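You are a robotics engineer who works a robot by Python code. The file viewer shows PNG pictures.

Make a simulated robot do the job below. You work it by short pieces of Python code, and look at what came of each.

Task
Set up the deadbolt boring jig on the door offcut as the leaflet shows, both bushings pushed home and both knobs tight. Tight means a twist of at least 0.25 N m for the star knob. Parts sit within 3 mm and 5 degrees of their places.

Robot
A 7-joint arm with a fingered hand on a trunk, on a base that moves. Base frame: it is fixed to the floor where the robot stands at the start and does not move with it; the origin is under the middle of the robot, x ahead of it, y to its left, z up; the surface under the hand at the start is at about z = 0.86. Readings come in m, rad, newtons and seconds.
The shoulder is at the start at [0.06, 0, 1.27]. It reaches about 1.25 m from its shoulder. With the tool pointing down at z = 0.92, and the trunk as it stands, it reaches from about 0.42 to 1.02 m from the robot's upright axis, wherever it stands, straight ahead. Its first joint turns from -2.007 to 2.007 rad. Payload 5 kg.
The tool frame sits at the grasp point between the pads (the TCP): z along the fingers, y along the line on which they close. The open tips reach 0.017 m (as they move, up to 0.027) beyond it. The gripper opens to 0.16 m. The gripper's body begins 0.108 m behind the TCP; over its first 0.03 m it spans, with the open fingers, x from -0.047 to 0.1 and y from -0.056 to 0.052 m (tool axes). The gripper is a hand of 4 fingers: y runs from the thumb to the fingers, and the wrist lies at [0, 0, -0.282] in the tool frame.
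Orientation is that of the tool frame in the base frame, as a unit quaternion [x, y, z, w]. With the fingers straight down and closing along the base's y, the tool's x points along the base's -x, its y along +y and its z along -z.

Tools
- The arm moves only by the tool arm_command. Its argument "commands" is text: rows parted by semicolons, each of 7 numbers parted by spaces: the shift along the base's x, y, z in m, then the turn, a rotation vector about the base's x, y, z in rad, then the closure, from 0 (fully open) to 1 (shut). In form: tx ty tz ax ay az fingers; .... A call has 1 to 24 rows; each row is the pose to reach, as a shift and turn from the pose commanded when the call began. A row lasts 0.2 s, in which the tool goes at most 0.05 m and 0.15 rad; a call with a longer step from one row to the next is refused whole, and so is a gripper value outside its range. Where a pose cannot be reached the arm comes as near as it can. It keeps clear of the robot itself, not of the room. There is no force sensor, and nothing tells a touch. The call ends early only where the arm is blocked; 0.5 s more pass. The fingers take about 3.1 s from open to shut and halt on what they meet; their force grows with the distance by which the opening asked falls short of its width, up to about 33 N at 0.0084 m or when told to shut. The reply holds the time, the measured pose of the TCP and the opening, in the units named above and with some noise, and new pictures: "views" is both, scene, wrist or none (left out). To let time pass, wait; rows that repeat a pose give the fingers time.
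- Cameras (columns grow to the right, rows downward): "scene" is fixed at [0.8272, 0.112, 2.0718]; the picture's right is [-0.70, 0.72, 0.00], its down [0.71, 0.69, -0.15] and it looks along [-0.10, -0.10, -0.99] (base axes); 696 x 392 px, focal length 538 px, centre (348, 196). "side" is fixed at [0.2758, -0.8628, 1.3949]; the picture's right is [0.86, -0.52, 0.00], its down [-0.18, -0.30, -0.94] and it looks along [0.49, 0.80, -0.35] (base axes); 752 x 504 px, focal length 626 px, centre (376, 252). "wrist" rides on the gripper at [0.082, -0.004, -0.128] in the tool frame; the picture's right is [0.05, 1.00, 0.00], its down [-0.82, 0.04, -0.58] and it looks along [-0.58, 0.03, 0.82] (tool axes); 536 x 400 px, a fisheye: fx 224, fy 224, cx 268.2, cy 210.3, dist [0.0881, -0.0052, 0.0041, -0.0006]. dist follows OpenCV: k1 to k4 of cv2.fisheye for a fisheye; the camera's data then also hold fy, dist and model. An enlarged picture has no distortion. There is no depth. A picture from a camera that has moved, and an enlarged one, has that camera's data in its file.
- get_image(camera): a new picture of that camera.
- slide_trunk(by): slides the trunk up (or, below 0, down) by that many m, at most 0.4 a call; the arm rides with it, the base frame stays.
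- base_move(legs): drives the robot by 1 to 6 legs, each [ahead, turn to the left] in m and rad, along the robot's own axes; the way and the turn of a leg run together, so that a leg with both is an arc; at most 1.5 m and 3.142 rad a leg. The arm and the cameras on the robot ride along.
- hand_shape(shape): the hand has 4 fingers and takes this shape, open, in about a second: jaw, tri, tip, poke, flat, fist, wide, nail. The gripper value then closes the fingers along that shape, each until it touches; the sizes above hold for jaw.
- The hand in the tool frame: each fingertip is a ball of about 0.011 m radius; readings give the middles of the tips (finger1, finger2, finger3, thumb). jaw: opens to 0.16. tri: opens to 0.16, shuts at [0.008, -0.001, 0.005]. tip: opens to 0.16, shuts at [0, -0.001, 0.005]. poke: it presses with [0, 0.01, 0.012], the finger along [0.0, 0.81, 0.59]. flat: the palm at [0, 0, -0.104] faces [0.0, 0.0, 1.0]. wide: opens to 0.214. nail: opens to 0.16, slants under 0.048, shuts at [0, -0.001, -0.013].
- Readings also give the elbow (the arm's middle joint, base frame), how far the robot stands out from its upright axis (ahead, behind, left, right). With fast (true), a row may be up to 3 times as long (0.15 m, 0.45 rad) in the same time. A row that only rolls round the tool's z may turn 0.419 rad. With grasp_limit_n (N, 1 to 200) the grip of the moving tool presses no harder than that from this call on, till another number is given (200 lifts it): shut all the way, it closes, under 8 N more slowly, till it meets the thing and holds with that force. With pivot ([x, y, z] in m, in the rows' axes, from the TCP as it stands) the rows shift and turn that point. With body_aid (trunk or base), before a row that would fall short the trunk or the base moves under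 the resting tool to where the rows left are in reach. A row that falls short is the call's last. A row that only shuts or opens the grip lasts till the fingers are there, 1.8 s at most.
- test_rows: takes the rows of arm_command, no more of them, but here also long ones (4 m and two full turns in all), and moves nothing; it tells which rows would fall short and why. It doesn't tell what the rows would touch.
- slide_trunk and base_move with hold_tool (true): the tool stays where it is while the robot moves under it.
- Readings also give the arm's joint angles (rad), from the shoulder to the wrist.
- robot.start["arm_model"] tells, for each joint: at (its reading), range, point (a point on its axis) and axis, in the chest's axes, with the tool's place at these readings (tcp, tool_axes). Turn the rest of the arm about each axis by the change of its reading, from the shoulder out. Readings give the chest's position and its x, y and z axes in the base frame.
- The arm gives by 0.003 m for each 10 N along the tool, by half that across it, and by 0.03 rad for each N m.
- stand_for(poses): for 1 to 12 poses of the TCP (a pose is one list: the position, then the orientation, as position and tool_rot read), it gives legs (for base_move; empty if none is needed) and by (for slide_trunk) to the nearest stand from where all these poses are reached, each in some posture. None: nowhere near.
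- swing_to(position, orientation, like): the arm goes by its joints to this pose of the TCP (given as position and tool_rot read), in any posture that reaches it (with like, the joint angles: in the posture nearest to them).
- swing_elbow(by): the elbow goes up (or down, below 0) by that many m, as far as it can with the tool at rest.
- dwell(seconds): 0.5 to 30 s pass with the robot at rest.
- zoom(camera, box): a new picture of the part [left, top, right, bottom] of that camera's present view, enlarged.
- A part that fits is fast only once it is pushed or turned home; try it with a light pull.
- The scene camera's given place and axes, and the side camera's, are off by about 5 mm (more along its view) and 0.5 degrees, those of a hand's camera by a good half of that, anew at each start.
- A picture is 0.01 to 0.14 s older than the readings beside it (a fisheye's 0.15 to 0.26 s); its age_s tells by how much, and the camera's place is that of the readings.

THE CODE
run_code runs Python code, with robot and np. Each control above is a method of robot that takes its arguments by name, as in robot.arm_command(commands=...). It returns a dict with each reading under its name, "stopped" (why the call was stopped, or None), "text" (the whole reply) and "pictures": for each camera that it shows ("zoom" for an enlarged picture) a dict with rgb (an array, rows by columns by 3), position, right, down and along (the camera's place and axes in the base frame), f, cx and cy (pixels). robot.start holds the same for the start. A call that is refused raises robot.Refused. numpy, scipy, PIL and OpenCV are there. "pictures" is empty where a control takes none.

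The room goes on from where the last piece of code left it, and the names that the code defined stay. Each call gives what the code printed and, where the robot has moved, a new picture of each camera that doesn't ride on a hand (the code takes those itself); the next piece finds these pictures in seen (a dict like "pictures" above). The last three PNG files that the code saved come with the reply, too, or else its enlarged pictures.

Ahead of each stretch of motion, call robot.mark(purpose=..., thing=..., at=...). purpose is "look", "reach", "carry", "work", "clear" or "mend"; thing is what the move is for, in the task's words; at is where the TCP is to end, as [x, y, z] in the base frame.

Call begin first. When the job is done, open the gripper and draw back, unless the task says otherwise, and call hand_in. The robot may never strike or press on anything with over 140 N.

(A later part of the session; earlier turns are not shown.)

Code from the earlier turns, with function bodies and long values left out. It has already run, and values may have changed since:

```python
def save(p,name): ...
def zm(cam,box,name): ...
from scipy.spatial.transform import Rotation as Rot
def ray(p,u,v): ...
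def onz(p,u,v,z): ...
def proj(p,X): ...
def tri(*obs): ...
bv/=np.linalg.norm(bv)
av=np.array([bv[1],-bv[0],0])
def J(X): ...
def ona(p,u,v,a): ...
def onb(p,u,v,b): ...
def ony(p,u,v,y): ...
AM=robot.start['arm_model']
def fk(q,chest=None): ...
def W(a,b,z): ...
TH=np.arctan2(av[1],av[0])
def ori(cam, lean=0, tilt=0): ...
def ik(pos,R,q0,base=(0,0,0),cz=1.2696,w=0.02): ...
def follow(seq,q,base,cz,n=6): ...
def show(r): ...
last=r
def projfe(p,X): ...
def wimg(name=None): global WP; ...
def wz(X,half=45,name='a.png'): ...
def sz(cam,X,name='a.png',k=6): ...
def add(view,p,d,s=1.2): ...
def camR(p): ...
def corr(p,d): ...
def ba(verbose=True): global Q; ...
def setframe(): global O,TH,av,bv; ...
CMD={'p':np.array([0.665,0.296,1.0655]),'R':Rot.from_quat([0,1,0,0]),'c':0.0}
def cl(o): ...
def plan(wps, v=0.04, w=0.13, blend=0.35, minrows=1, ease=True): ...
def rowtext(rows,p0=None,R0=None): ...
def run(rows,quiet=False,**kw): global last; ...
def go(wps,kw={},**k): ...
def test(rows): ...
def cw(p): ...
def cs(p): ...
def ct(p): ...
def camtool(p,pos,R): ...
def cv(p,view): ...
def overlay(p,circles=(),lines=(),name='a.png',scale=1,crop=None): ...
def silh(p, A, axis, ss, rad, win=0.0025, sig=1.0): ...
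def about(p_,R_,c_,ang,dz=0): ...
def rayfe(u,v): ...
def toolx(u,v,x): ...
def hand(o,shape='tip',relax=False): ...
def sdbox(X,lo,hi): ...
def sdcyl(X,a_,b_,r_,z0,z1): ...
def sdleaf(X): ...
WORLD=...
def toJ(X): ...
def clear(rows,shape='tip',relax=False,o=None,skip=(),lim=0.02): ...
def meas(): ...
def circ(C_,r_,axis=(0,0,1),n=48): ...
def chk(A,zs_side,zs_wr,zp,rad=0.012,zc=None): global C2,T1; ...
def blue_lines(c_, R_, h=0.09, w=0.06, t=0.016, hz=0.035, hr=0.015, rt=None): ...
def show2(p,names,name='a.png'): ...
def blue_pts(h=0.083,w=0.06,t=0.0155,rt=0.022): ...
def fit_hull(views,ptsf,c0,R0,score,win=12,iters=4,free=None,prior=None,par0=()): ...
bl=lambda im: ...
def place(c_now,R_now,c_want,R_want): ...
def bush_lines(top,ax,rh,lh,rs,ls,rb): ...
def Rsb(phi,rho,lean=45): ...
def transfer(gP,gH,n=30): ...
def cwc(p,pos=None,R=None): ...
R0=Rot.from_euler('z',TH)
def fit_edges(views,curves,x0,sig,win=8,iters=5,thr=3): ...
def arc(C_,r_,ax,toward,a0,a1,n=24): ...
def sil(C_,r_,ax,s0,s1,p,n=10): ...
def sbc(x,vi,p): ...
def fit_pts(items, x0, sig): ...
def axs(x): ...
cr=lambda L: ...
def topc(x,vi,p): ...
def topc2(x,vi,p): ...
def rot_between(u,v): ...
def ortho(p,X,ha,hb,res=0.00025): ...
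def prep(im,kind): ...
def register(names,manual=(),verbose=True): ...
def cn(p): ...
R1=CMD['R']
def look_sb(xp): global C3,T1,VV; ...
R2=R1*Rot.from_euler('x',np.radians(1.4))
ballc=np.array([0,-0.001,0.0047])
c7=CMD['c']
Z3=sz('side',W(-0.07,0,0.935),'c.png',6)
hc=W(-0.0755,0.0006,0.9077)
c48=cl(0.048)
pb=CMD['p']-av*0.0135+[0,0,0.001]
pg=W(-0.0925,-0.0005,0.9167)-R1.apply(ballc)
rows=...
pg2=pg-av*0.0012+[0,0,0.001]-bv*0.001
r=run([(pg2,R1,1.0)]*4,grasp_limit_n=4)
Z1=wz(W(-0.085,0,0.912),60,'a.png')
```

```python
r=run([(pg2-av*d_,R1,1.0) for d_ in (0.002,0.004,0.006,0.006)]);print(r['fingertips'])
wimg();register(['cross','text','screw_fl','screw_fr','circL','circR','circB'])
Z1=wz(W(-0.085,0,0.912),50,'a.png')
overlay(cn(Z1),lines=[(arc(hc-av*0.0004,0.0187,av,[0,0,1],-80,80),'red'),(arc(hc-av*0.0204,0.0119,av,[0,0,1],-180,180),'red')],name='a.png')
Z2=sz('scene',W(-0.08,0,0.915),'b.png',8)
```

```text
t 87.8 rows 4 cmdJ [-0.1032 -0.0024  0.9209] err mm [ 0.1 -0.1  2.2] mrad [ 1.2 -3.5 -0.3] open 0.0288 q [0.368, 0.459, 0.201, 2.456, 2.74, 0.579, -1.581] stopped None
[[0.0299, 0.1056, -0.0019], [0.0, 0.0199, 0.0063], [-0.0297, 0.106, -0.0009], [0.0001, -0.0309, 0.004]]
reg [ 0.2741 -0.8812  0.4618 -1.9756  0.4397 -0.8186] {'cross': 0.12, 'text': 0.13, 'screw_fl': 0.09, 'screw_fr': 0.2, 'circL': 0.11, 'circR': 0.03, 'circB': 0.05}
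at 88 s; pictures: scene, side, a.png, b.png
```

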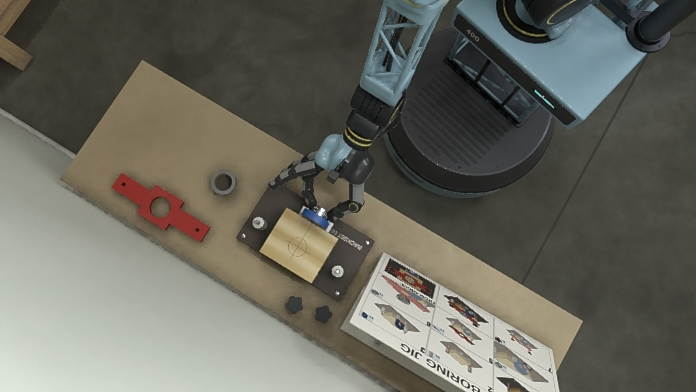

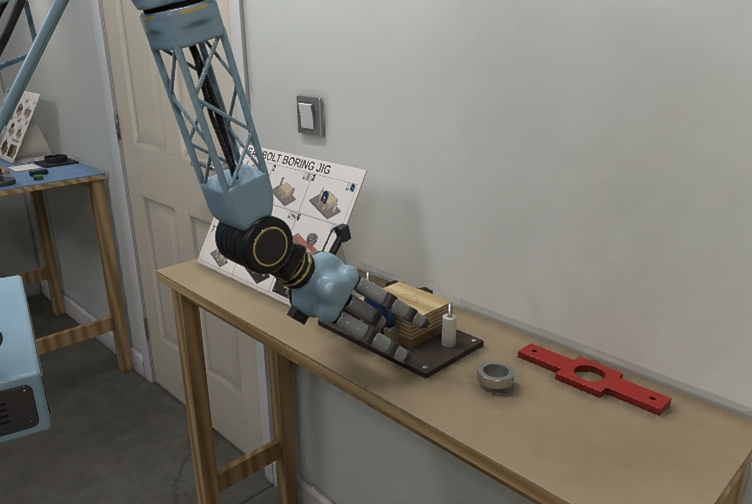

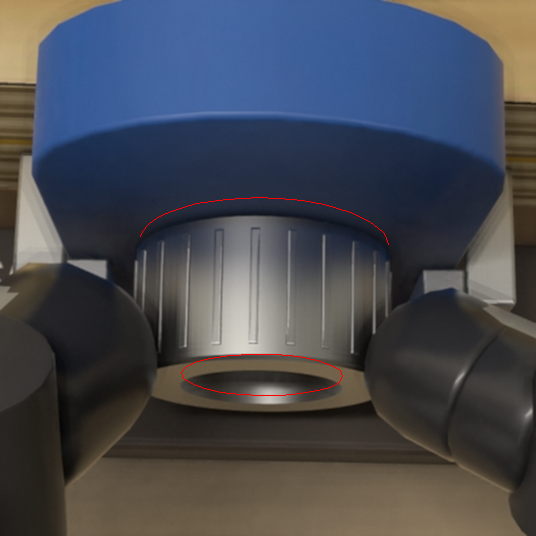

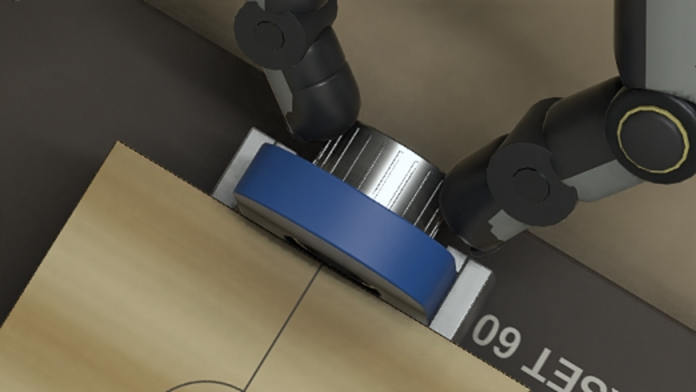

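```python
WORLD['smallB']=lambda X:sdbox(X,[-0.096,-0.019,0.889],[-0.076,0.019,0.927])
rc=Q['redC'].copy();rdir=Q['redH1']-Q['redH2'];rdir[2]=0;print(np.linalg.norm(rdir));rdir/=np.linalg.norm(rdir)
ryaw=np.degrees(np.arctan2(rdir@-av,rdir@bv));print(J(rc),J((Q['redH1']+Q['redH2'])/2),ryaw,[np.round(J(Q[k]),4) for k in ('redc1','redc2','redc3','redc4')])
rc=(Q['redH1']+Q['redH2'])/2
RR=ori(180+ryaw);ZT=0.8597
gR=rc*[1,1,0]+rdir*0.0725+[0,0,ZT+0.0175]
clear([(gR,RR,cl(0.109))],shape='jaw',lim=0.03)
gRP=W(0,0.0725,0.925+0.0175);clear([(gRP,ori(180),cl(0.104))],shape='jaw',lim=0.03)
c48=cl(0.048)
pa=CMD['p']+av*0.003
rel=[(pa-av*0.001,R1,1.0),(pa,R1,1.0),(pa,R1,c48)]
sv=dict(CMD);CMD.update(p=pa,c=c48)
pfree=W(-0.135,-0.03,1.0)
rel+=plan([(pa-av*0.025+[0,0,0.012],None,None),(pfree,None,None)],v=0.03)
CMD.update(sv);clear(rel,o=0.048)
clear([(pfree,R1,0)],shape='jaw',lim=0.05)
def tooldir(f,l,cam):
    # tool z tilted f degrees toward +a and l degrees toward +b; cam as in ori
    zt=av*np.tan(np.radians(f))+bv*np.tan(np.radians(l))+[0,0,-1];zt/=np.linalg.norm(zt)
    return (rot_between(np.array([0,0,-1.]),zt) if abs(f)+abs(l)>1e-6 else Rot.identity())*ori(cam)
hov=gR+[0,0,0.035]
sw=[]
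N=24
for s_ in np.arange(1,N+1)/N:
    u=3*s_**2-2*s_**3
    pos=pfree*(1-u)+hov*u+[0,0,0.045*np.sin(np.pi*s_)]-av*0.06*np.sin(np.pi*s_)
    sw.append((pos,tooldir(47*(1-s_)**1.3,1.4*(1-s_)+22*np.sin(np.pi*min(1,s_*1.15)),(180+ryaw)*s_),cl(0.16-(0.16-0.109)*min(1,s_*2))))
allr=[(pfree,R1,0)]+sw
print([round((allr[i+1][1]*allr[i][1].inv()).magnitude(),3) for i in range(N)],max(np.linalg.norm(allr[i+1][0]-allr[i][0]) for i in range(N)))
CMD.update(p=pfree,c=0);clear(sw,shape='jaw',lim=0.04);CMD.update(sv)
q=np.array(last['joint angles']);B=(0.099,0,0)
for p_,R_,c_ in rel[3:]+sw:
    q,e1,e2=ik(p_,R_,q,B,1.121);print(np.round(q,2),round(e1,4))
```

```text
0.19994981027570424
[ 0.0834 -0.3176  0.8715] [ 0.0832 -0.3176  0.8717] -0.022998179068358868 [array([ 0.0632, -0.198 ,  0.8715]), array([ 0.103 , -0.1977,  0.8715]), array([ 0.0637, -0.4373,  0.8715]), array([ 0.1031, -0.4373,  0.8715])]
wall 10 (block,row 0); table 1 (f1tip,row 0); red -11 (thumbtip,row 0)
leaflet 9 (f1,row 0); wood 2 (thumbtip,row 0); studL 21 (f2tip,row 0); spL 15 (f2tip,row 0)
guideR 8 (f2tip,row 2); guideL 6 (thumbtip,row 2); blue 8 (thumbtip,row 2); smallB 3 (thumbtip,row 2)

[0.148, 0.128, 0.128, 0.128, 0.128, 0.127, 0.127, 0.127, 0.127, 0.128, 0.129, 0.13, 0.132, 0.135, 0.137, 0.14, 0.142, 0.144, 0.146, 0.147, 0.144, 0.133, 0.132, 0.132] 0.02152875110451017
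wall 10 (block,row 24); table 36 (f1tip,row 24); studR 40 (f1tip,row 17); red 24 (thumbtip,row 24)
[ 0.38  0.44  0.2   2.48  2.72  0.58 -1.57] 0.0
[ 0.42  0.39  0.22  2.5   2.67  0.56 -1.53] 0.0
[ 0.47  0.33  0.25  2.49  2.59  0.5  -1.46] 0.0
[ 0.53  0.28  0.28  2.48  2.48  0.46 -1.36] 0.0
[ 0.56  0.26  0.3   2.48  2.42  0.44 -1.3 ] 0.0
[ 0.66  0.25  0.35  2.44  2.01  0.4  -1.05] 0.0
[ 0.68  0.24  0.35  2.4   1.72  0.4  -0.9 ] 0.0
[ 0.67  0.24  0.32  2.36  1.46  0.43 -0.77] 0.0
[ 0.66  0.25  0.28  2.31  1.25  0.49 -0.7 ] 0.0
[ 0.64  0.27  0.25  2.25  1.09  0.55 -0.67] 0.0
[ 0.64  0.3   0.23  2.19  0.97  0.61 -0.68] 0.0
[ 0.63  0.33  0.21  2.13  0.87  0.67 -0.71] 0.0
[ 0.63  0.37  0.21  2.07  0.79  0.72 -0.76] 0.0
[ 0.62  0.41  0.2   2.    0.71  0.76 -0.81] 0.0
[ 0.62  0.45  0.2   1.93  0.65  0.81 -0.87] 0.0
[ 0.61  0.49  0.2   1.87  0.58  0.84 -0.94] 0.0
[ 0.6   0.53  0.21  1.8   0.52  0.87 -1.  ] 0.0
[ 0.59  0.57  0.21  1.73  0.45  0.89 -1.07] 0.0
[ 0.57  0.61  0.21  1.66  0.38  0.91 -1.14] 0.0
[ 0.55  0.65  0.21  1.6   0.32  0.92 -1.21] 0.0
[ 0.53  0.69  0.2   1.53  0.24  0.93 -1.27] 0.0
[ 0.5   0.73  0.2   1.47  0.17  0.94 -1.34] 0.0
[ 0.47  0.76  0.19  1.41  0.1   0.95 -1.41] 0.0
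[ 0.44  0.8   0.18  1.35  0.03  0.96 -1.48] 0.0
[ 0.41  0.83  0.17  1.3  -0.05  0.97 -1.55] 0.0
[ 0.38  0.87  0.16  1.25 -0.12  0.99 -1.62] 0.0
[ 0.38  0.91  0.18  1.17 -0.15  1.04 -1.73] 0.0
[ 0.37  0.96  0.2   1.11 -0.18  1.08 -1.84] 0.0
[ 0.37  0.99  0.23  1.05 -0.21  1.12 -1.96] 0.0
at 88 s; pictures: none, as the robot has not moved
```

```python
pf,Rf,JP=fk(last['joint angles']);JP=JP+last['chest position'];wr=JP[5]
def jaxis(q,k):
    R=np.eye(3)
    for i in range(k): R=R@Rot.from_rotvec(np.array(AM['axis'][i])/np.linalg.norm(AM['axis'][i])*(q[i]-AM['at'][i])).as_matrix()
    return R@np.array(AM['axis'][k])
a6=jaxis(last['joint angles'],5);print(J(wr),a6)
Z1=sz('side',wr,'a.png',3.5);Z2=sz('scene',wr,'b.png',3)
for Z,cf,nm in ((Z1,cs,'a.png'),(Z2,ct,'b.png')):
    overlay(cf(Z),lines=[(circ(wr+a6*0.045,0.045,a6),'red'),(circ(wr-a6*0.045,0.045,a6),'lime')],name=nm)
```

```text
[-0.3098  0.0066  1.1128] [ 0.2013 -0.9794  0.0089]
at 88 s; pictures: a.png, b.png
```

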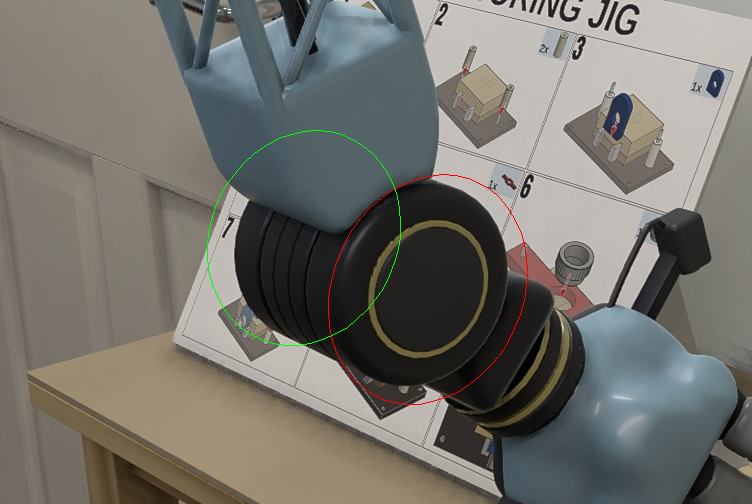

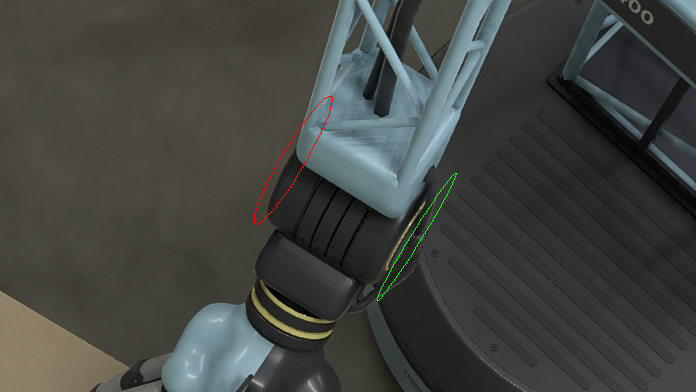

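```python
robot.mark(purpose='clear',thing='small bushing',at=list(pfree))
r=run(rel)
robot.mark(purpose='reach',thing='red face plate',at=list(gR))
r=robot.hand_shape(shape='jaw');show(r);CMD['c']=0.0
RR=ori(180+ryaw,1.5)
sw=[(p_,R_*Rot.from_euler('y',-np.radians(1.5)*(i+1)/24),c_) for i,(p_,R_,c_) in enumerate(sw)]
r=run(sw);print(r['fingertips'])
wimg('a.png')
E1=sz('side',W(-0.08,0,0.91),'b.png',6);E2=sz('scene',W(-0.08,0,0.92),'c.png',6)
```

```text
t 91.0 rows 8 cmdJ [-0.135 -0.03   1.   ] err mm [ 1.  -1.2  0.5] mrad [ 1.  -1.6 -0.3] open 0.0476 q [0.572, 0.26, 0.309, 2.477, 2.426, 0.435, -1.309] stopped None
{'t': 91.9, 'position': [0.7376, -0.0706, 1.0005], 'tool_rot': [0.91, 0.099, 0.401, -0.035], 'opening': 0.1596, 'fingertips': [[0.0298, 0.0916, 0.0068], [-0.0004, 0.0883, 0.0067], [-0.0295, 0.0917, 0.0062], [0.0006, -0.0893, 0.0055]], 'joint angles': [0.572, 0.26, 0.309, 2.477, 2.426, 0.436, -1.311], 'stopped': None, 'chest position': [0.0995, 0.0008, 1.1207]}
t 97.3 rows 24 cmdJ [ 0.0833 -0.2451  0.9122] err mm [ 0.1 -0.9  1.3] mrad [-1.5  3.8  3.8] open 0.109 q [0.442, 0.991, 0.351, 1.079, -0.318, 1.1, -1.906] stopped None
[[0.0297, 0.0655, 0.0054], [-0.0009, 0.0652, 0.0062], [-0.0303, 0.0654, 0.0056], [-0.0004, -0.0681, 0.0037]]
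at 97 s; pictures: scene, side, a.png, b.png, c.png
```

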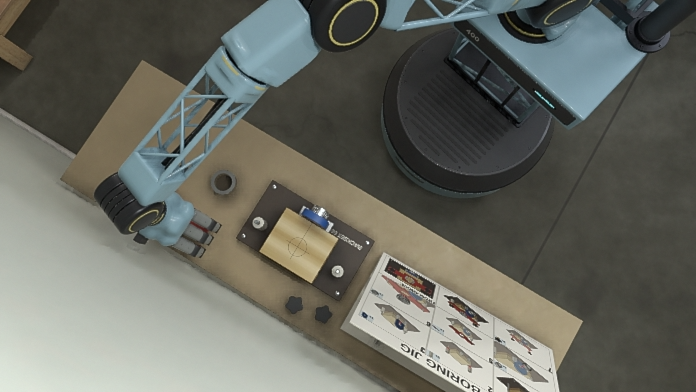

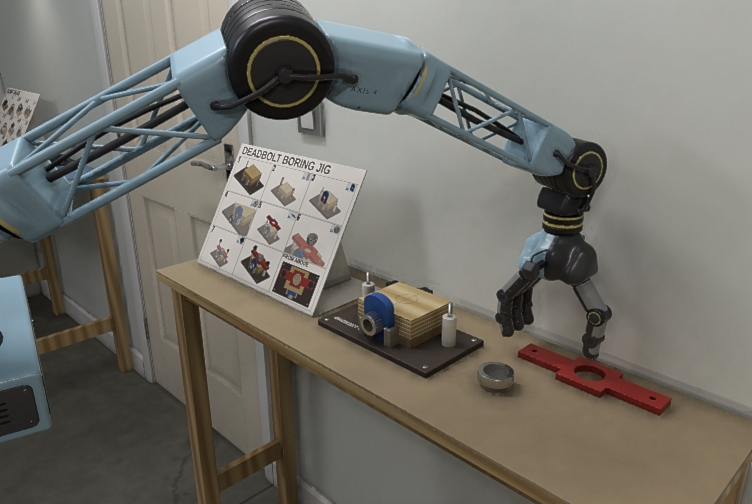

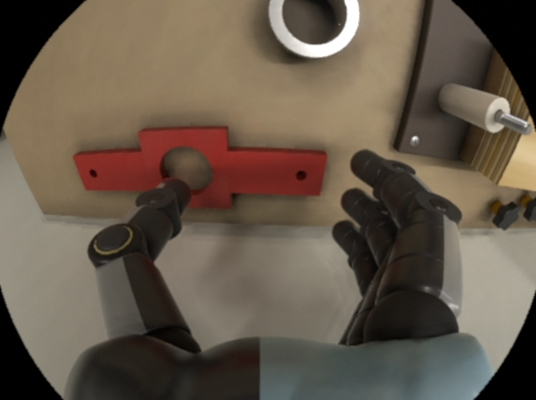

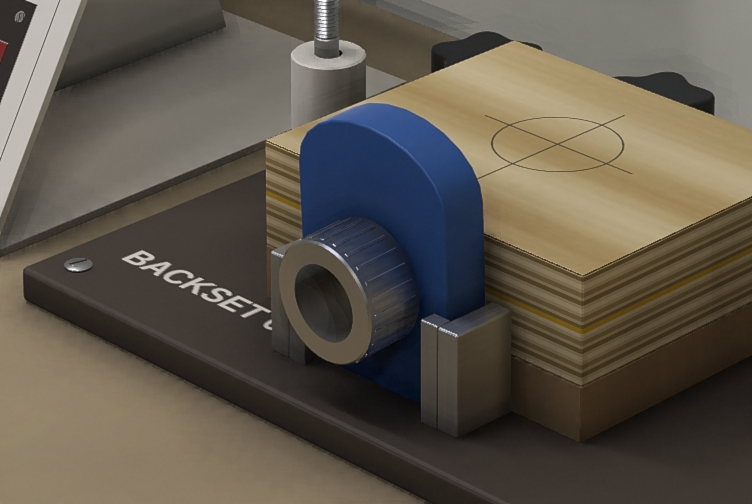

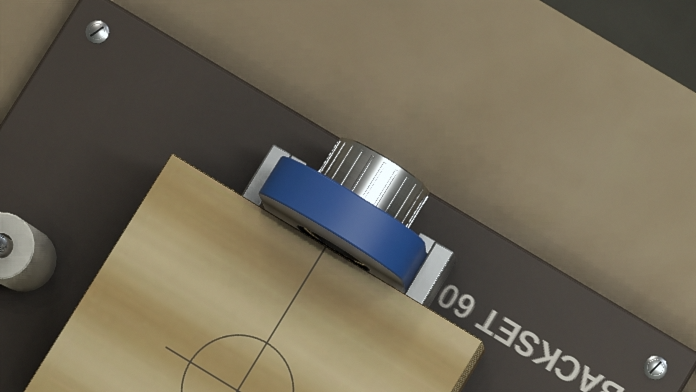

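```python
cP2,RP2=fit_hull([cs(E1),ct(E2)],lambda: blue_pts(0.0836,0.0597,0.0152,0.02),W(-0.0682,0,0.873),Rot.from_rotvec(-bv*0.04)*R0,bl,win=8);print(J(cP2),np.degrees((R0.inv()*RP2).as_rotvec()),J(cP2+RP2.apply([0,0,0.035])))
overlay(cs(E1),lines=blue_lines(cP2,RP2,h=0.0836,t=0.0156,rt=0.02),name='c.png')
def red_lines(c_,R_,bottom=False):
    o=[(0.02,0.12),(0.02,0.038),(0.038,0.038),(0.038,-0.038),(0.02,-0.038),(0.02,-0.12),(-0.02,-0.12),(-0.02,-0.038),(-0.038,-0.038),(-0.038,0.038),(-0.02,0.038),(-0.02,0.12),(0.02,0.12)]
    n=R_.apply([0,0,1]);L=[(c_+R_.apply([[x,y,0] for x,y in o]),'yellow'),(circ(c_,0.023,n),'yellow')]+[(circ(c_+R_.apply([0,y,0]),0.0045,n),'yellow') for y in(-0.1,0.1)]
    if bottom: L.append((c_+R_.apply([[x,y,-0.012] for x,y in o]),'cyan'))
    return L
T=CMD['p']+CMD['R'].apply(last['fingertips'])
T1=wz(rc+bv*0.06+[0,0,0.015],135,'a.png');C2=sz('side',rc+bv*0.06+[0,0,0.02],'b.png',5)
bal=[(T[3],0.0125,'lime')]+[(T[i],0.0105,'lime') for i in range(3)]
overlay(cw(T1),bal,red_lines(rc,R0),name='a.png',scale=2,crop=(0,130,536,400));overlay(cs(C2),bal,red_lines(rc,R0,True),name='b.png')
```

```text
fit n 118 med res 0.26514687473427667 par []
[-0.0678  0.0006  0.8726] [ 0.1216 -2.7694 -0.0089] [-0.0695  0.0005  0.9075]
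at 97 s; pictures: c.png, a.png, b.png
```

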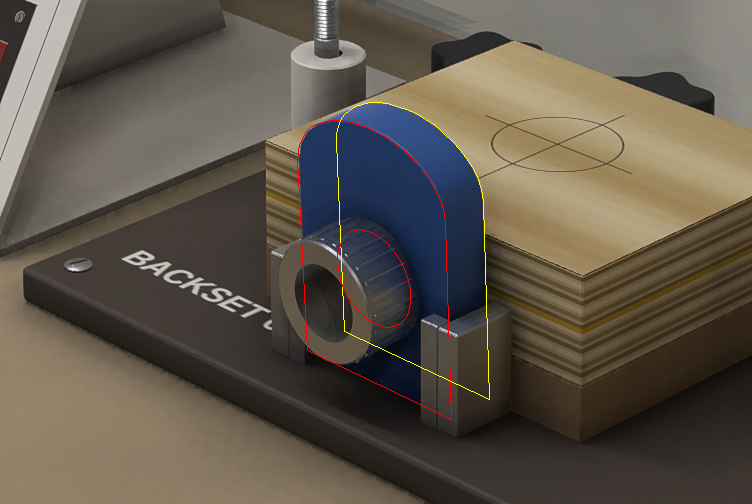

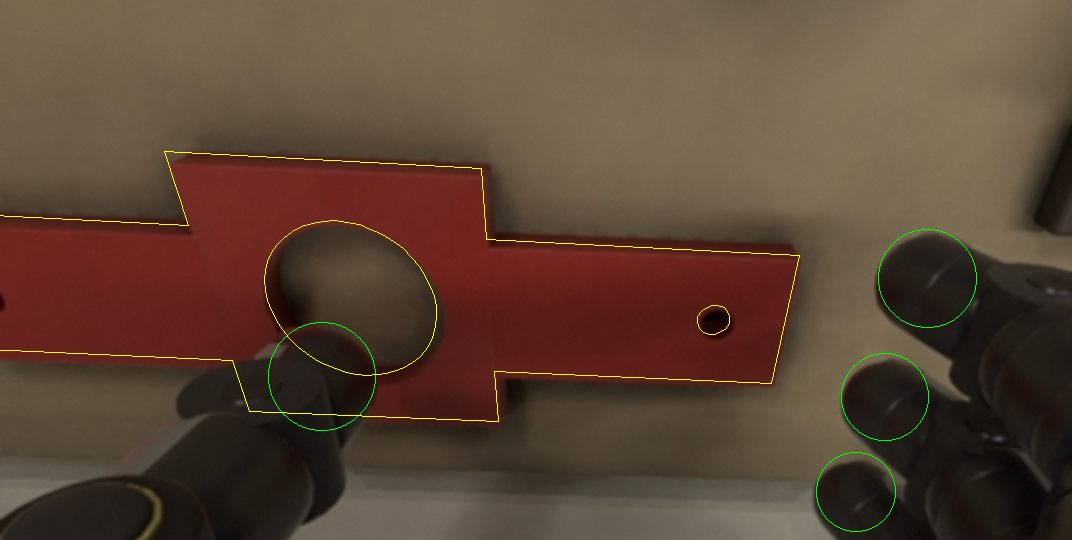

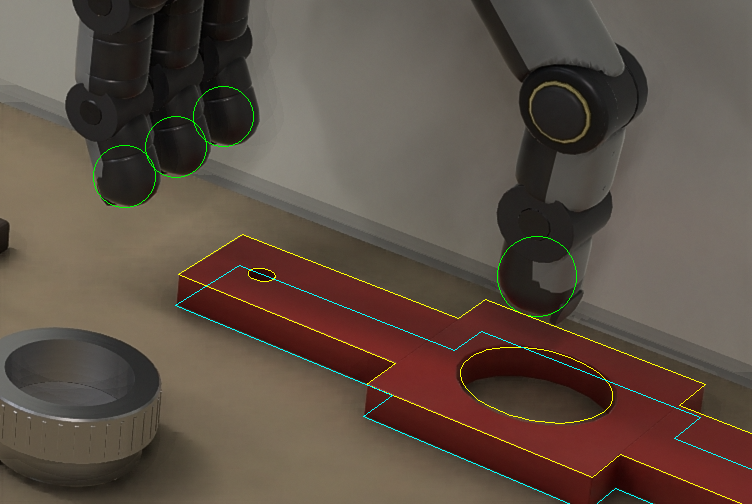

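```python
g=gR*[1,1,0]+[0,0,0.8768]-av*0.0004
rows=plan([(g,None,None)],v=0.012)
rows.append((g,CMD['R'],1.0))
r=run(rows,grasp_limit_n=22);print(r['fingertips'])
wimg()
T1=wz(rc+bv*0.07,135,'a.png');C2=sz('side',rc+bv*0.06+[0,0,0.0],'b.png',5)
overlay(cw(T1),(),red_lines(rc,R0),name='a.png',scale=2,crop=(0,130,536,400));overlay(cs(C2),(),red_lines(rc,R0,True),name='b.png')
```

```text
t 99.3 rows 5 cmdJ [ 0.0829 -0.2451  0.8768] err mm [1.  0.1 1.1] mrad [ 6.   8.8 -2. ] open 0.0976 q [0.44, 1.03, 0.346, 1.087, -0.319, 1.059, -1.902] stopped None
[[0.0295, 0.0615, 0.006], [-0.0001, 0.057, 0.0062], [-0.03, 0.0552, 0.0058], [-0.0002, -0.062, 0.0043]]
at 99 s; pictures: scene, side, a.png, b.png
```

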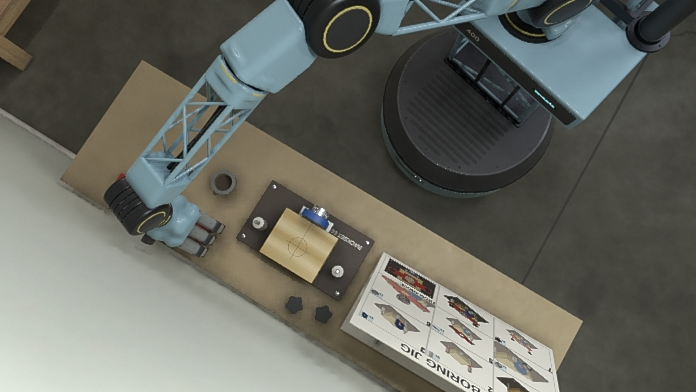

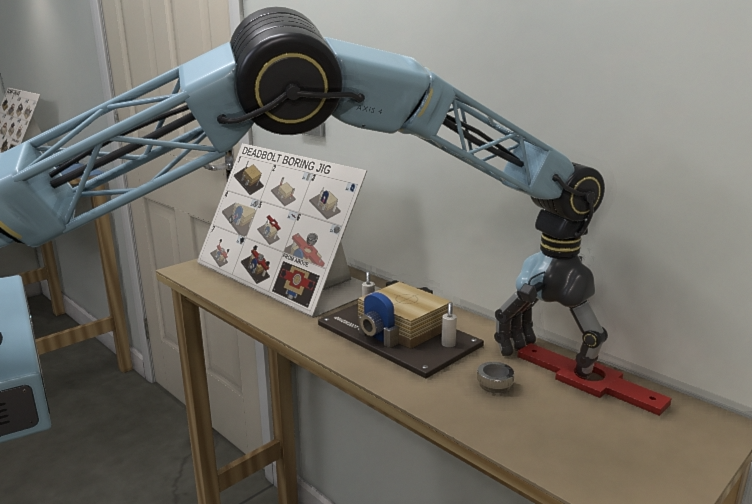

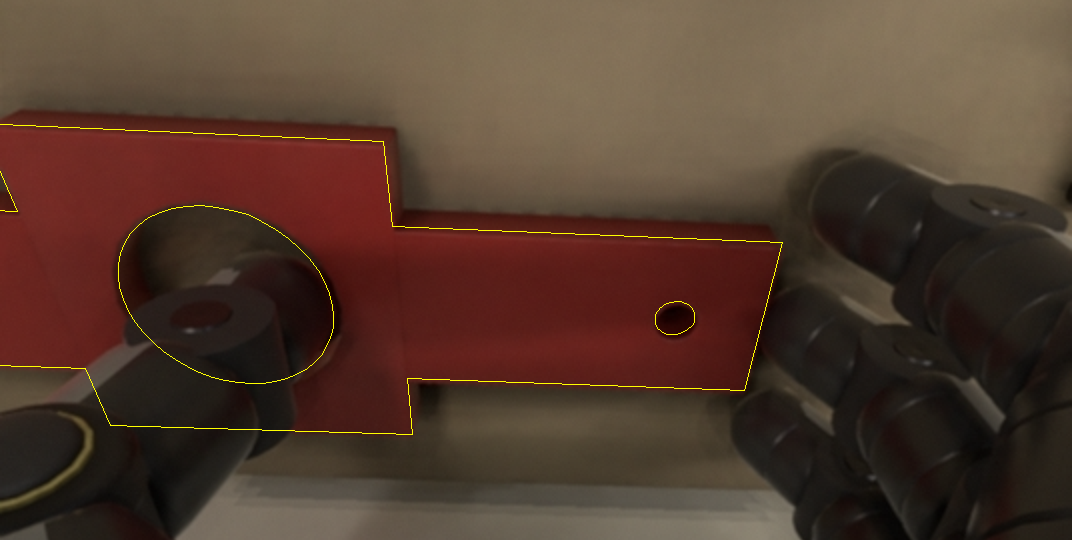

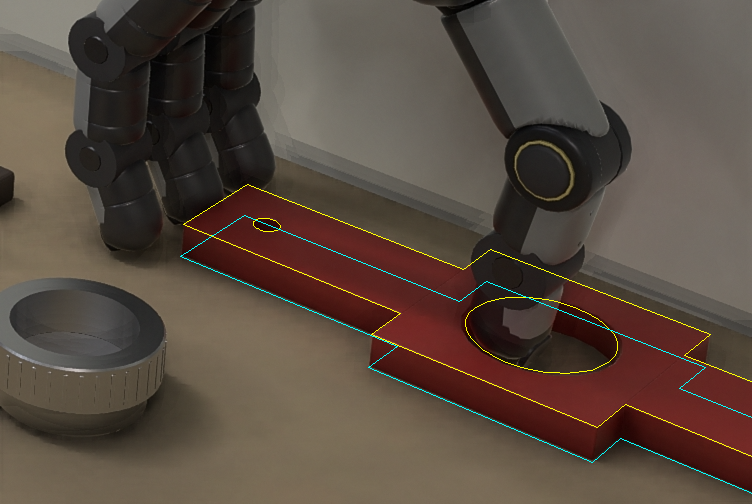

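```python
g=CMD['p'].copy()
heldR=CMD['R'].inv().apply(rc-g);heldRR=CMD['R'].inv()*Rot.from_euler('z',TH+np.radians(ryaw))
robot.mark(purpose='carry',thing='red face plate onto the studs',at=list(W(0,0,0.937)-CMD['R'].apply(heldR)))
r=run([(g+[0,0,z]-av*z*0.2,CMD['R'],1.0) for z in (0.002,0.006,0.013,0.022,0.03,0.034,0.034)]);print(r['fingertips'])
wimg()
cn_=CMD['p']+CMD['R'].apply(heldR)
T1=wz(cn_+bv*0.07,135,'a.png');C2=sz('side',cn_,'b.png',3.6)
overlay(cw(T1),(),red_lines(cn_,R0),name='a.png',scale=2,crop=(0,130,536,400));overlay(cs(C2),(),red_lines(cn_,R0,True),name='b.png')
```

```text
t 101.3 rows 7 cmdJ [ 0.0761 -0.2451  0.9108] err mm [-1.4 -0.7 -0.2] mrad [-1.5  3.9 -0.1] open 0.0842 q [0.45, 0.976, 0.349, 1.121, -0.316, 1.073, -1.902] stopped None
[[0.0295, 0.0615, 0.006], [-0.0001, 0.057, 0.0062], [-0.0299, 0.0269, 0.0066], [-0.0004, -0.0611, 0.0044]]
at 102 s; pictures: scene, side, a.png, b.png
```

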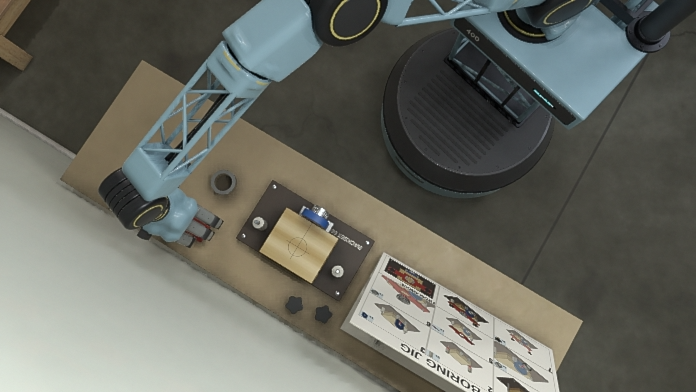

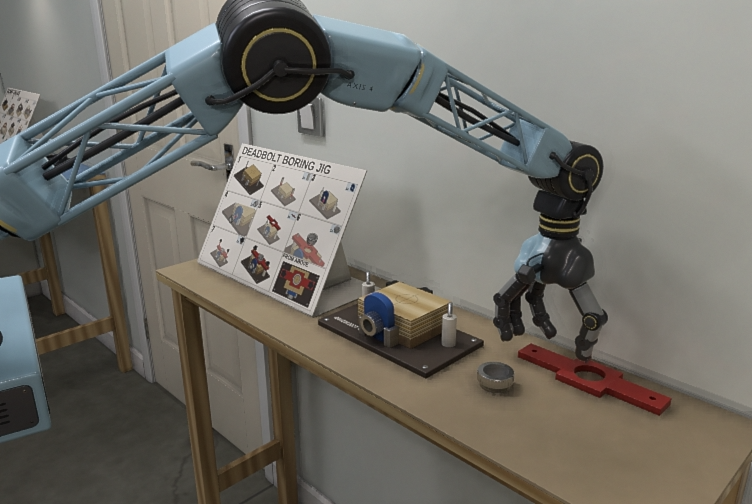

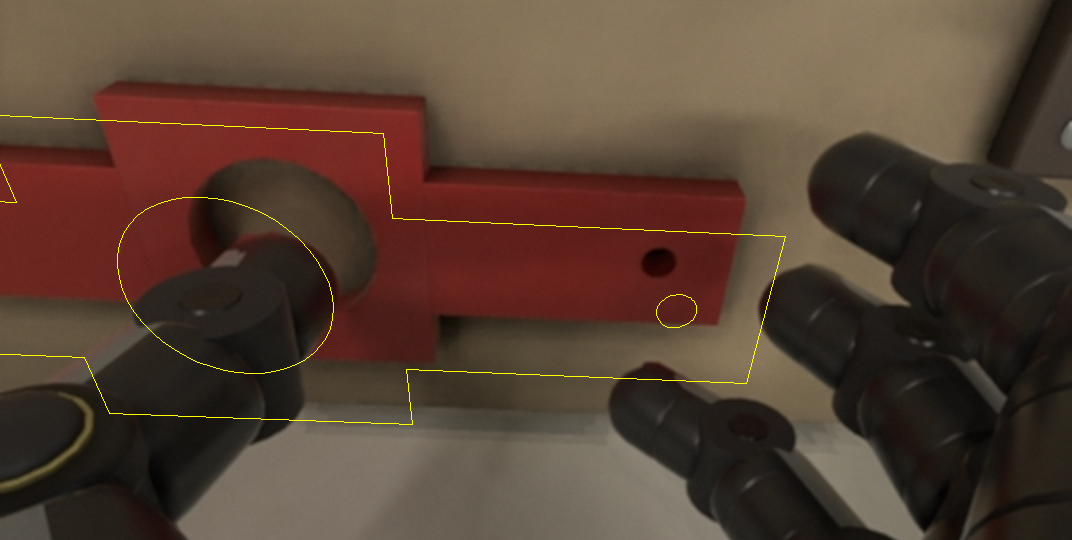

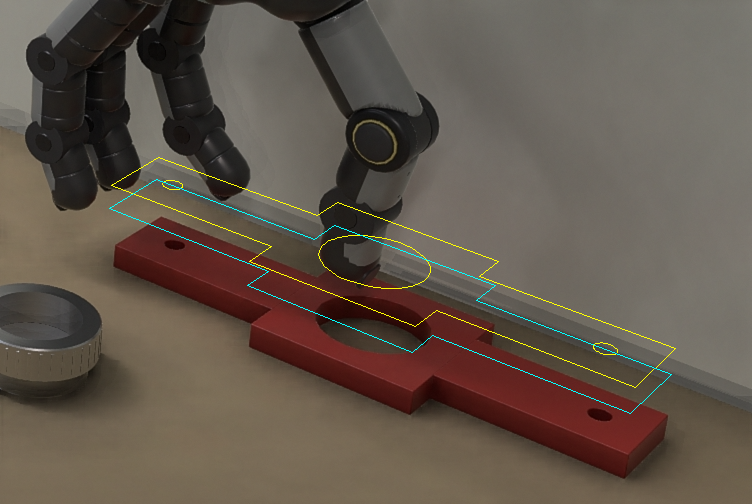

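```python
RR=ori(180+ryaw,0)
g=gR*[1,1,0]+[0,0,0.8778]-av*0.0004+bv*0.0003
robot.mark(purpose='mend',thing='red face plate, grip again',at=list(g))
c106=cl(0.106)
rows=[(CMD['p'],CMD['R'],c106)]+[(a_,b_,c106) for a_,b_,c_ in plan([(g+[0,0,0.02],RR,None),(g,RR,None)],v=0.012)]
rows+=[(g,RR,cl(0.086))]*4
r=run(rows,grasp_limit_n=28);print(r['fingertips'])
wimg()
T1=wz(rc+bv*0.07,135,'a.png');C2=sz('side',rc+bv*0.06+[0,0,0.0],'b.png',5)
overlay(cw(T1),(),red_lines(rc,R0),name='a.png',scale=2,crop=(0,130,536,400))
```

```text
t 106.6 rows 9 cmdJ [ 0.0829 -0.2448  0.8778] err mm [-1.3 -0.3 -0.2] mrad [-0.  -0.  -2.1] open 0.0813 q [0.431, 1.033, 0.337, 1.075, -0.326, 1.082, -1.897] stopped None
[[0.0296, 0.0427, 0.0059], [-0.0001, 0.06, 0.0067], [-0.0297, 0.0471, 0.0064], [0.0003, -0.0538, 0.0043]]
at 107 s; pictures: scene, side, b.png, a.png
```

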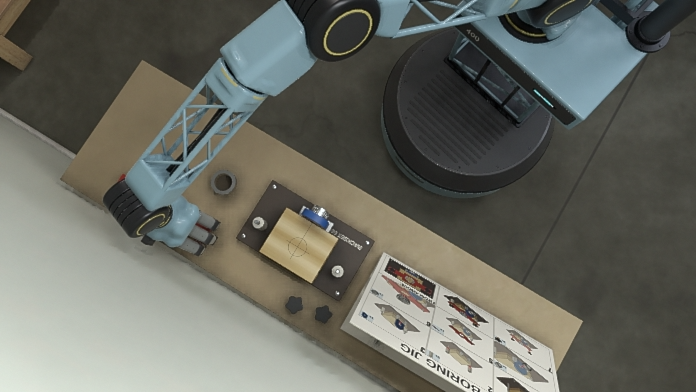

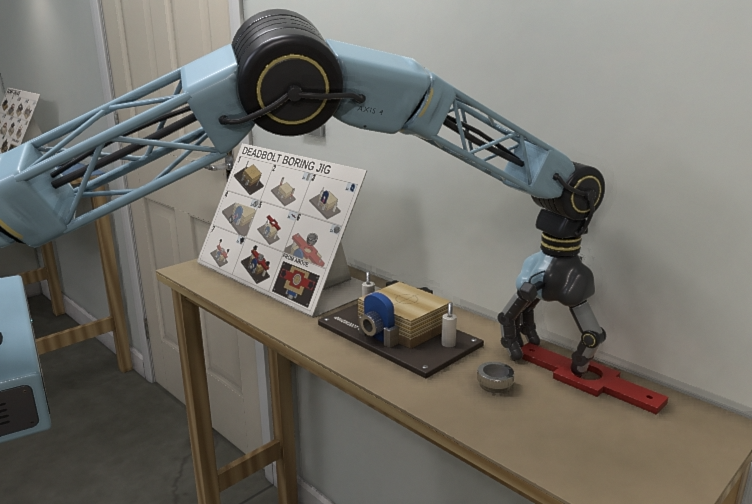

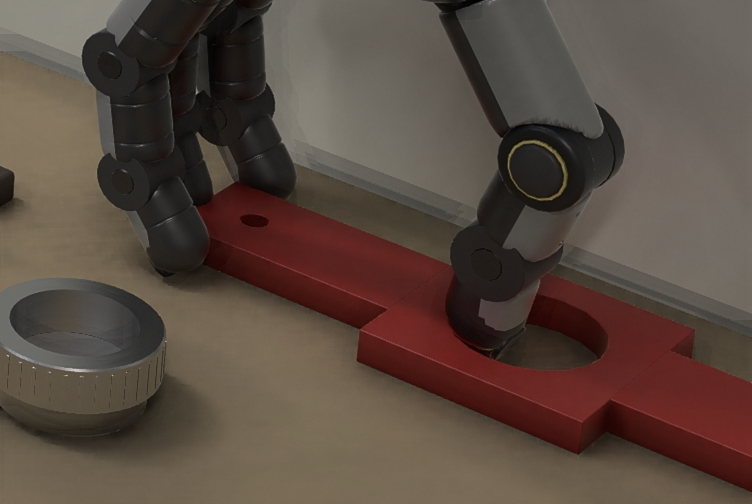

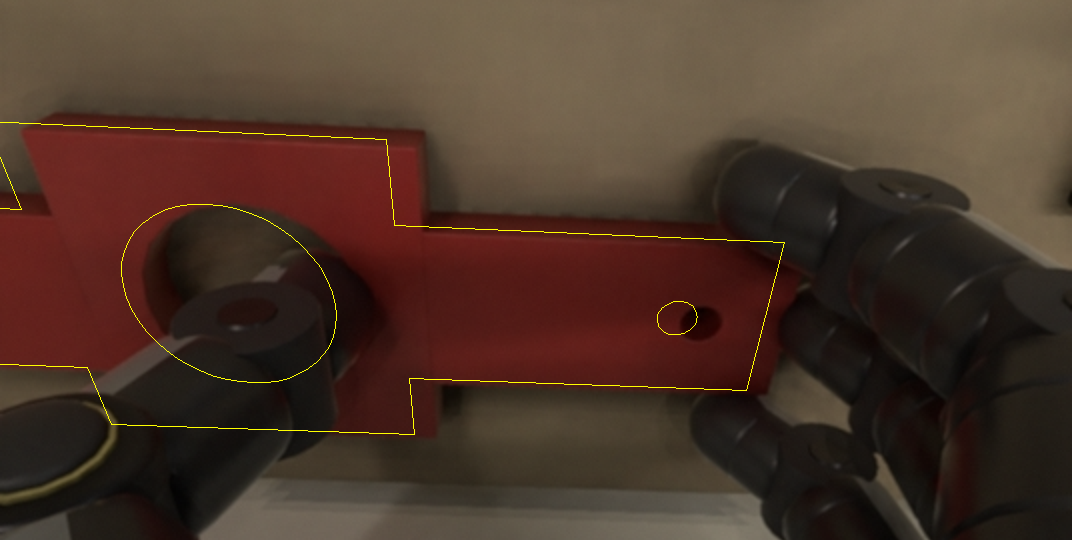

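```python
g=CMD['p'].copy();cR=CMD['c']
heldR=CMD['R'].inv().apply(rc+bv*0.0055-g)
robot.mark(purpose='carry',thing='red face plate onto the studs',at=list(W(0,0,0.937)-CMD['R'].apply(heldR)))
r=run([(g+[0,0,z]-av*max(0,z-0.005)*0.2,CMD['R'],cR) for z in (0.002,0.006,0.012,0.019,0.026,0.03,0.03)]);print(r['fingertips'])
wimg()
cn_=CMD['p']+CMD['R'].apply(heldR)
T1=wz(cn_+bv*0.07,135,'a.png');C2=sz('side',cn_,'b.png',3.6)
overlay(cw(T1),(),red_lines(cn_,R0),name='a.png',scale=2,crop=(0,130,536,400));overlay(cs(C2),(),red_lines(cn_,R0,True),name='b.png')
```

```text
t 108.2 rows 7 cmdJ [ 0.0779 -0.2448  0.9078] err mm [-1.   0.1  0.4] mrad [-2.  -0.2 -2.1] open 0.0854 q [0.435, 0.995, 0.342, 1.086, -0.321, 1.108, -1.899] stopped None
[[0.0302, 0.054, 0.006], [-0.0003, 0.0537, 0.006], [-0.0304, 0.0526, 0.0058], [-0.0001, -0.0565, 0.0041]]
at 108 s; pictures: scene, side, a.png, b.png
```

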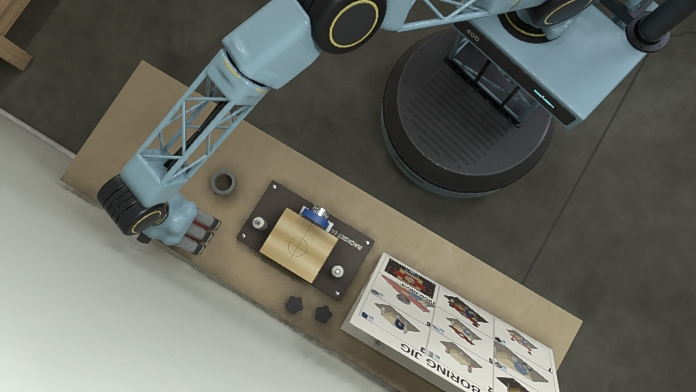

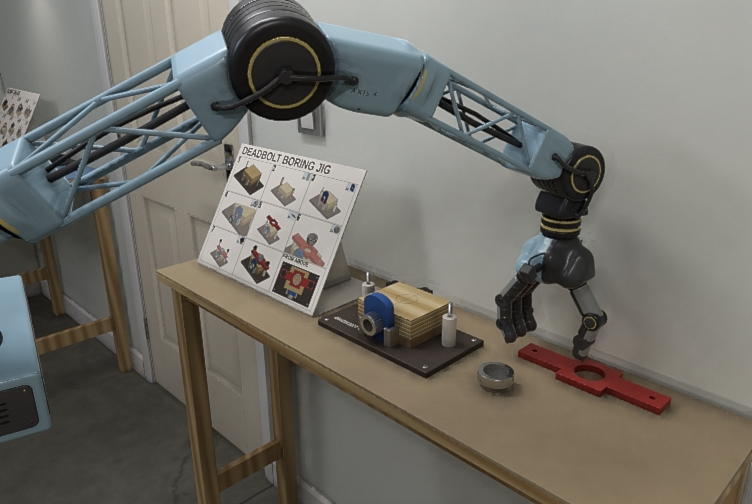

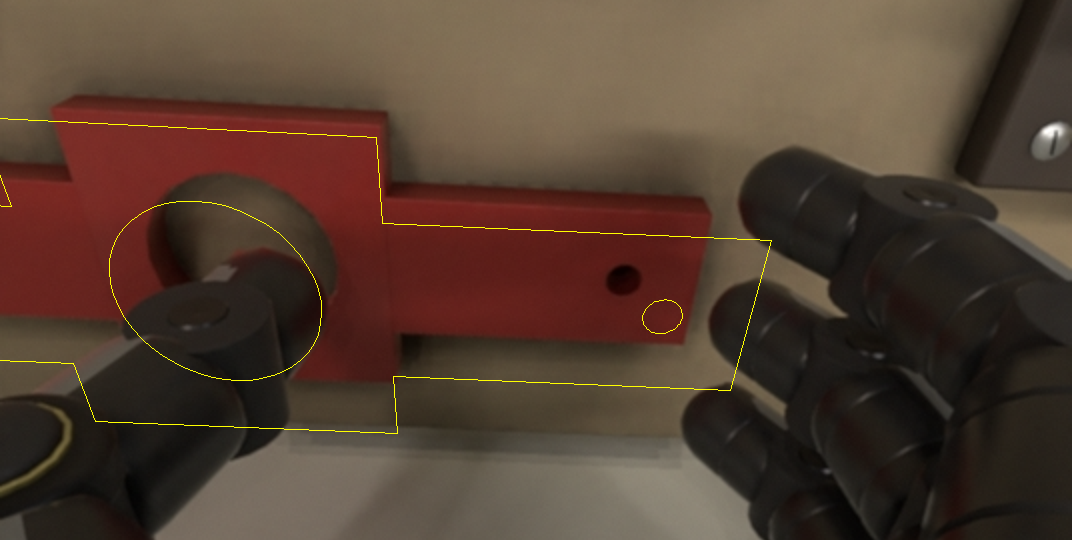

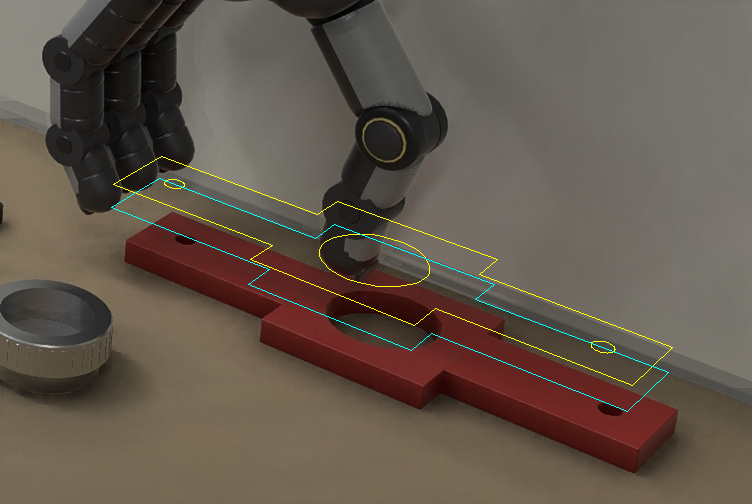

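```python
def red_pose(x): return W(*x[:3]),Rot.from_euler('z',TH)*Rot.from_rotvec(x[3:6])
def redc(x,vi,p,holes=True):
    c_,R_=red_pose(x);n=R_.apply([0,0,1]);cl_=R_.inv().apply(p['position']-c_);L=[]
    o=np.array([(0.02,0.12),(0.02,0.038),(0.038,0.038),(0.038,-0.038),(0.02,-0.038),(0.02,-0.12),(-0.02,-0.12),(-0.02,-0.038),(-0.038,-0.038),(-0.038,0.038),(-0.02,0.038),(-0.02,0.12),(0.02,0.12)])
    for u,v in zip(o[:-1],o[1:]):
        e=v-u;ln=np.linalg.norm(e);nr=np.array([-e[1],e[0]])/ln;s_=np.linspace(0.12,0.88,max(3,int(ln/0.005)))[:,None]
        z=-0.012 if nr@(REDCAM[vi][:2]-u)>0 else 0.0
        L.append(c_+R_.apply(np.c_[u+e*s_,np.full(len(s_),z)]))
    if holes: L+=[circ(c_+R_.apply([0,y,0]),0.0045,n,12) for y in(-0.1,0.1)]
    return L
def fit_red(views,x0,sig,win=8):
    global REDCAM
    c_,R_=red_pose(np.array(x0));REDCAM=[R_.inv().apply(p['position']-c_) for p in views]
    vs=[]
    for p in views:
        q=dict(p);im=p['rgb'].astype(float);rr=np.clip((im[...,0]-im[...,1])/(im.sum(2)+30)*500,0,255);q['rgb']=np.stack([rr,rr*0,rr*0],2);vs.append(q)
    return fit_edges(vs,lambda x,vi,p:redc(x,vi,p,False),x0,sig,win=win)
C2=sz('side',rc,'b.png',3.8)
xr=fit_red([cs(C2)],np.r_[J(rc),0,0,0],[.005,.005,.00001,1e-5,1e-5,.05],win=10);print(xr,J(rc))
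overlay(cs(C2),(),red_lines(*red_pose(xr),True),name='b.png')
overlay(cw(T1),(),red_lines(*red_pose(xr)),name='a.png',scale=2,crop=(0,130,536,400))
clear([(CMD['p'],CMD['R'],0)],shape='tip',lim=0.04)
```

```text
n 118 med 0.594393157197719
[ 0.0849 -0.3167  0.8717 -0.      0.     -0.0024] [ 0.0832 -0.3176  0.8717]
wall 15 (block,row 0); table 31 (f2tip,row 0); base 34 (f2tip,row 0); studR 37 (f1tip,row 0); red 19 (thumbtip,row 0); spR 29 (f1tip,row 0)
at 108 s; pictures: b.png, a.png
```

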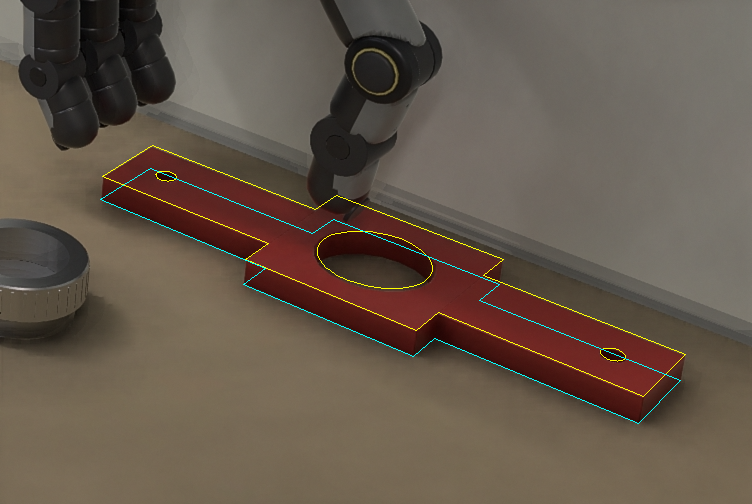

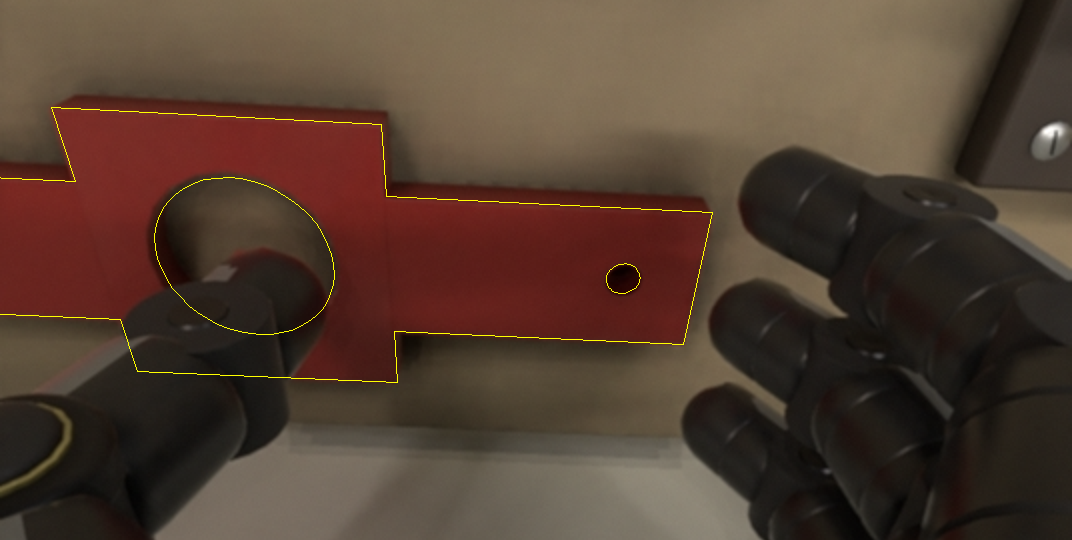

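```python
rc=W(0.0843,-0.3168,0.8717)
RR=ori(180-0.1,0,-0.5)
g=rc*[1,1,0]+bv*0.0732-av*0.0004+[0,0,0.8772]
robot.mark(purpose='mend',thing='red face plate, grip with two tips',at=list(g))
r=robot.hand_shape(shape='tip');CMD['c']=0.0
c105=cl(0.105)
rows=plan([(g+[0,0,0.021],RR,c105)],ease=False)+[(g+[0,0,z],RR,c105) for z in (0.017,0.010,0.004,0.001,0)]+[(g,RR,1.0)]*6
r=run(rows,grasp_limit_n=33);print(r['fingertips'])
wimg()
T1=wz(rc+bv*0.07,135,'a.png');C2=sz('side',rc+bv*0.06+[0,0,0.0],'b.png',6)
overlay(cw(T1),(),red_lines(rc,R0),name='a.png',scale=2,crop=(0,130,536,400))
T=CMD['p']+CMD['R'].apply(last['fingertips'])
overlay(cs(C2),[(T[3],0.0125,'lime'),(T[1],0.0105,'lime')],red_lines(rc,R0,True),name='b.png')
```

```text
t 113.2 rows 17 cmdJ [ 0.0839 -0.2436  0.8772] err mm [1.9 0.2 0.4] mrad [ 1.4 -0.9  1.2] open 0.0878 q [0.429, 1.042, 0.342, 1.059, -0.319, 1.091, -1.902] stopped None
[[0.0303, 0.1093, -0.0014], [0.0001, 0.0533, 0.0063], [-0.0297, 0.1141, -0.0057], [0.0004, -0.0587, 0.0037]]
at 113 s; pictures: scene, side, a.png, b.png
```

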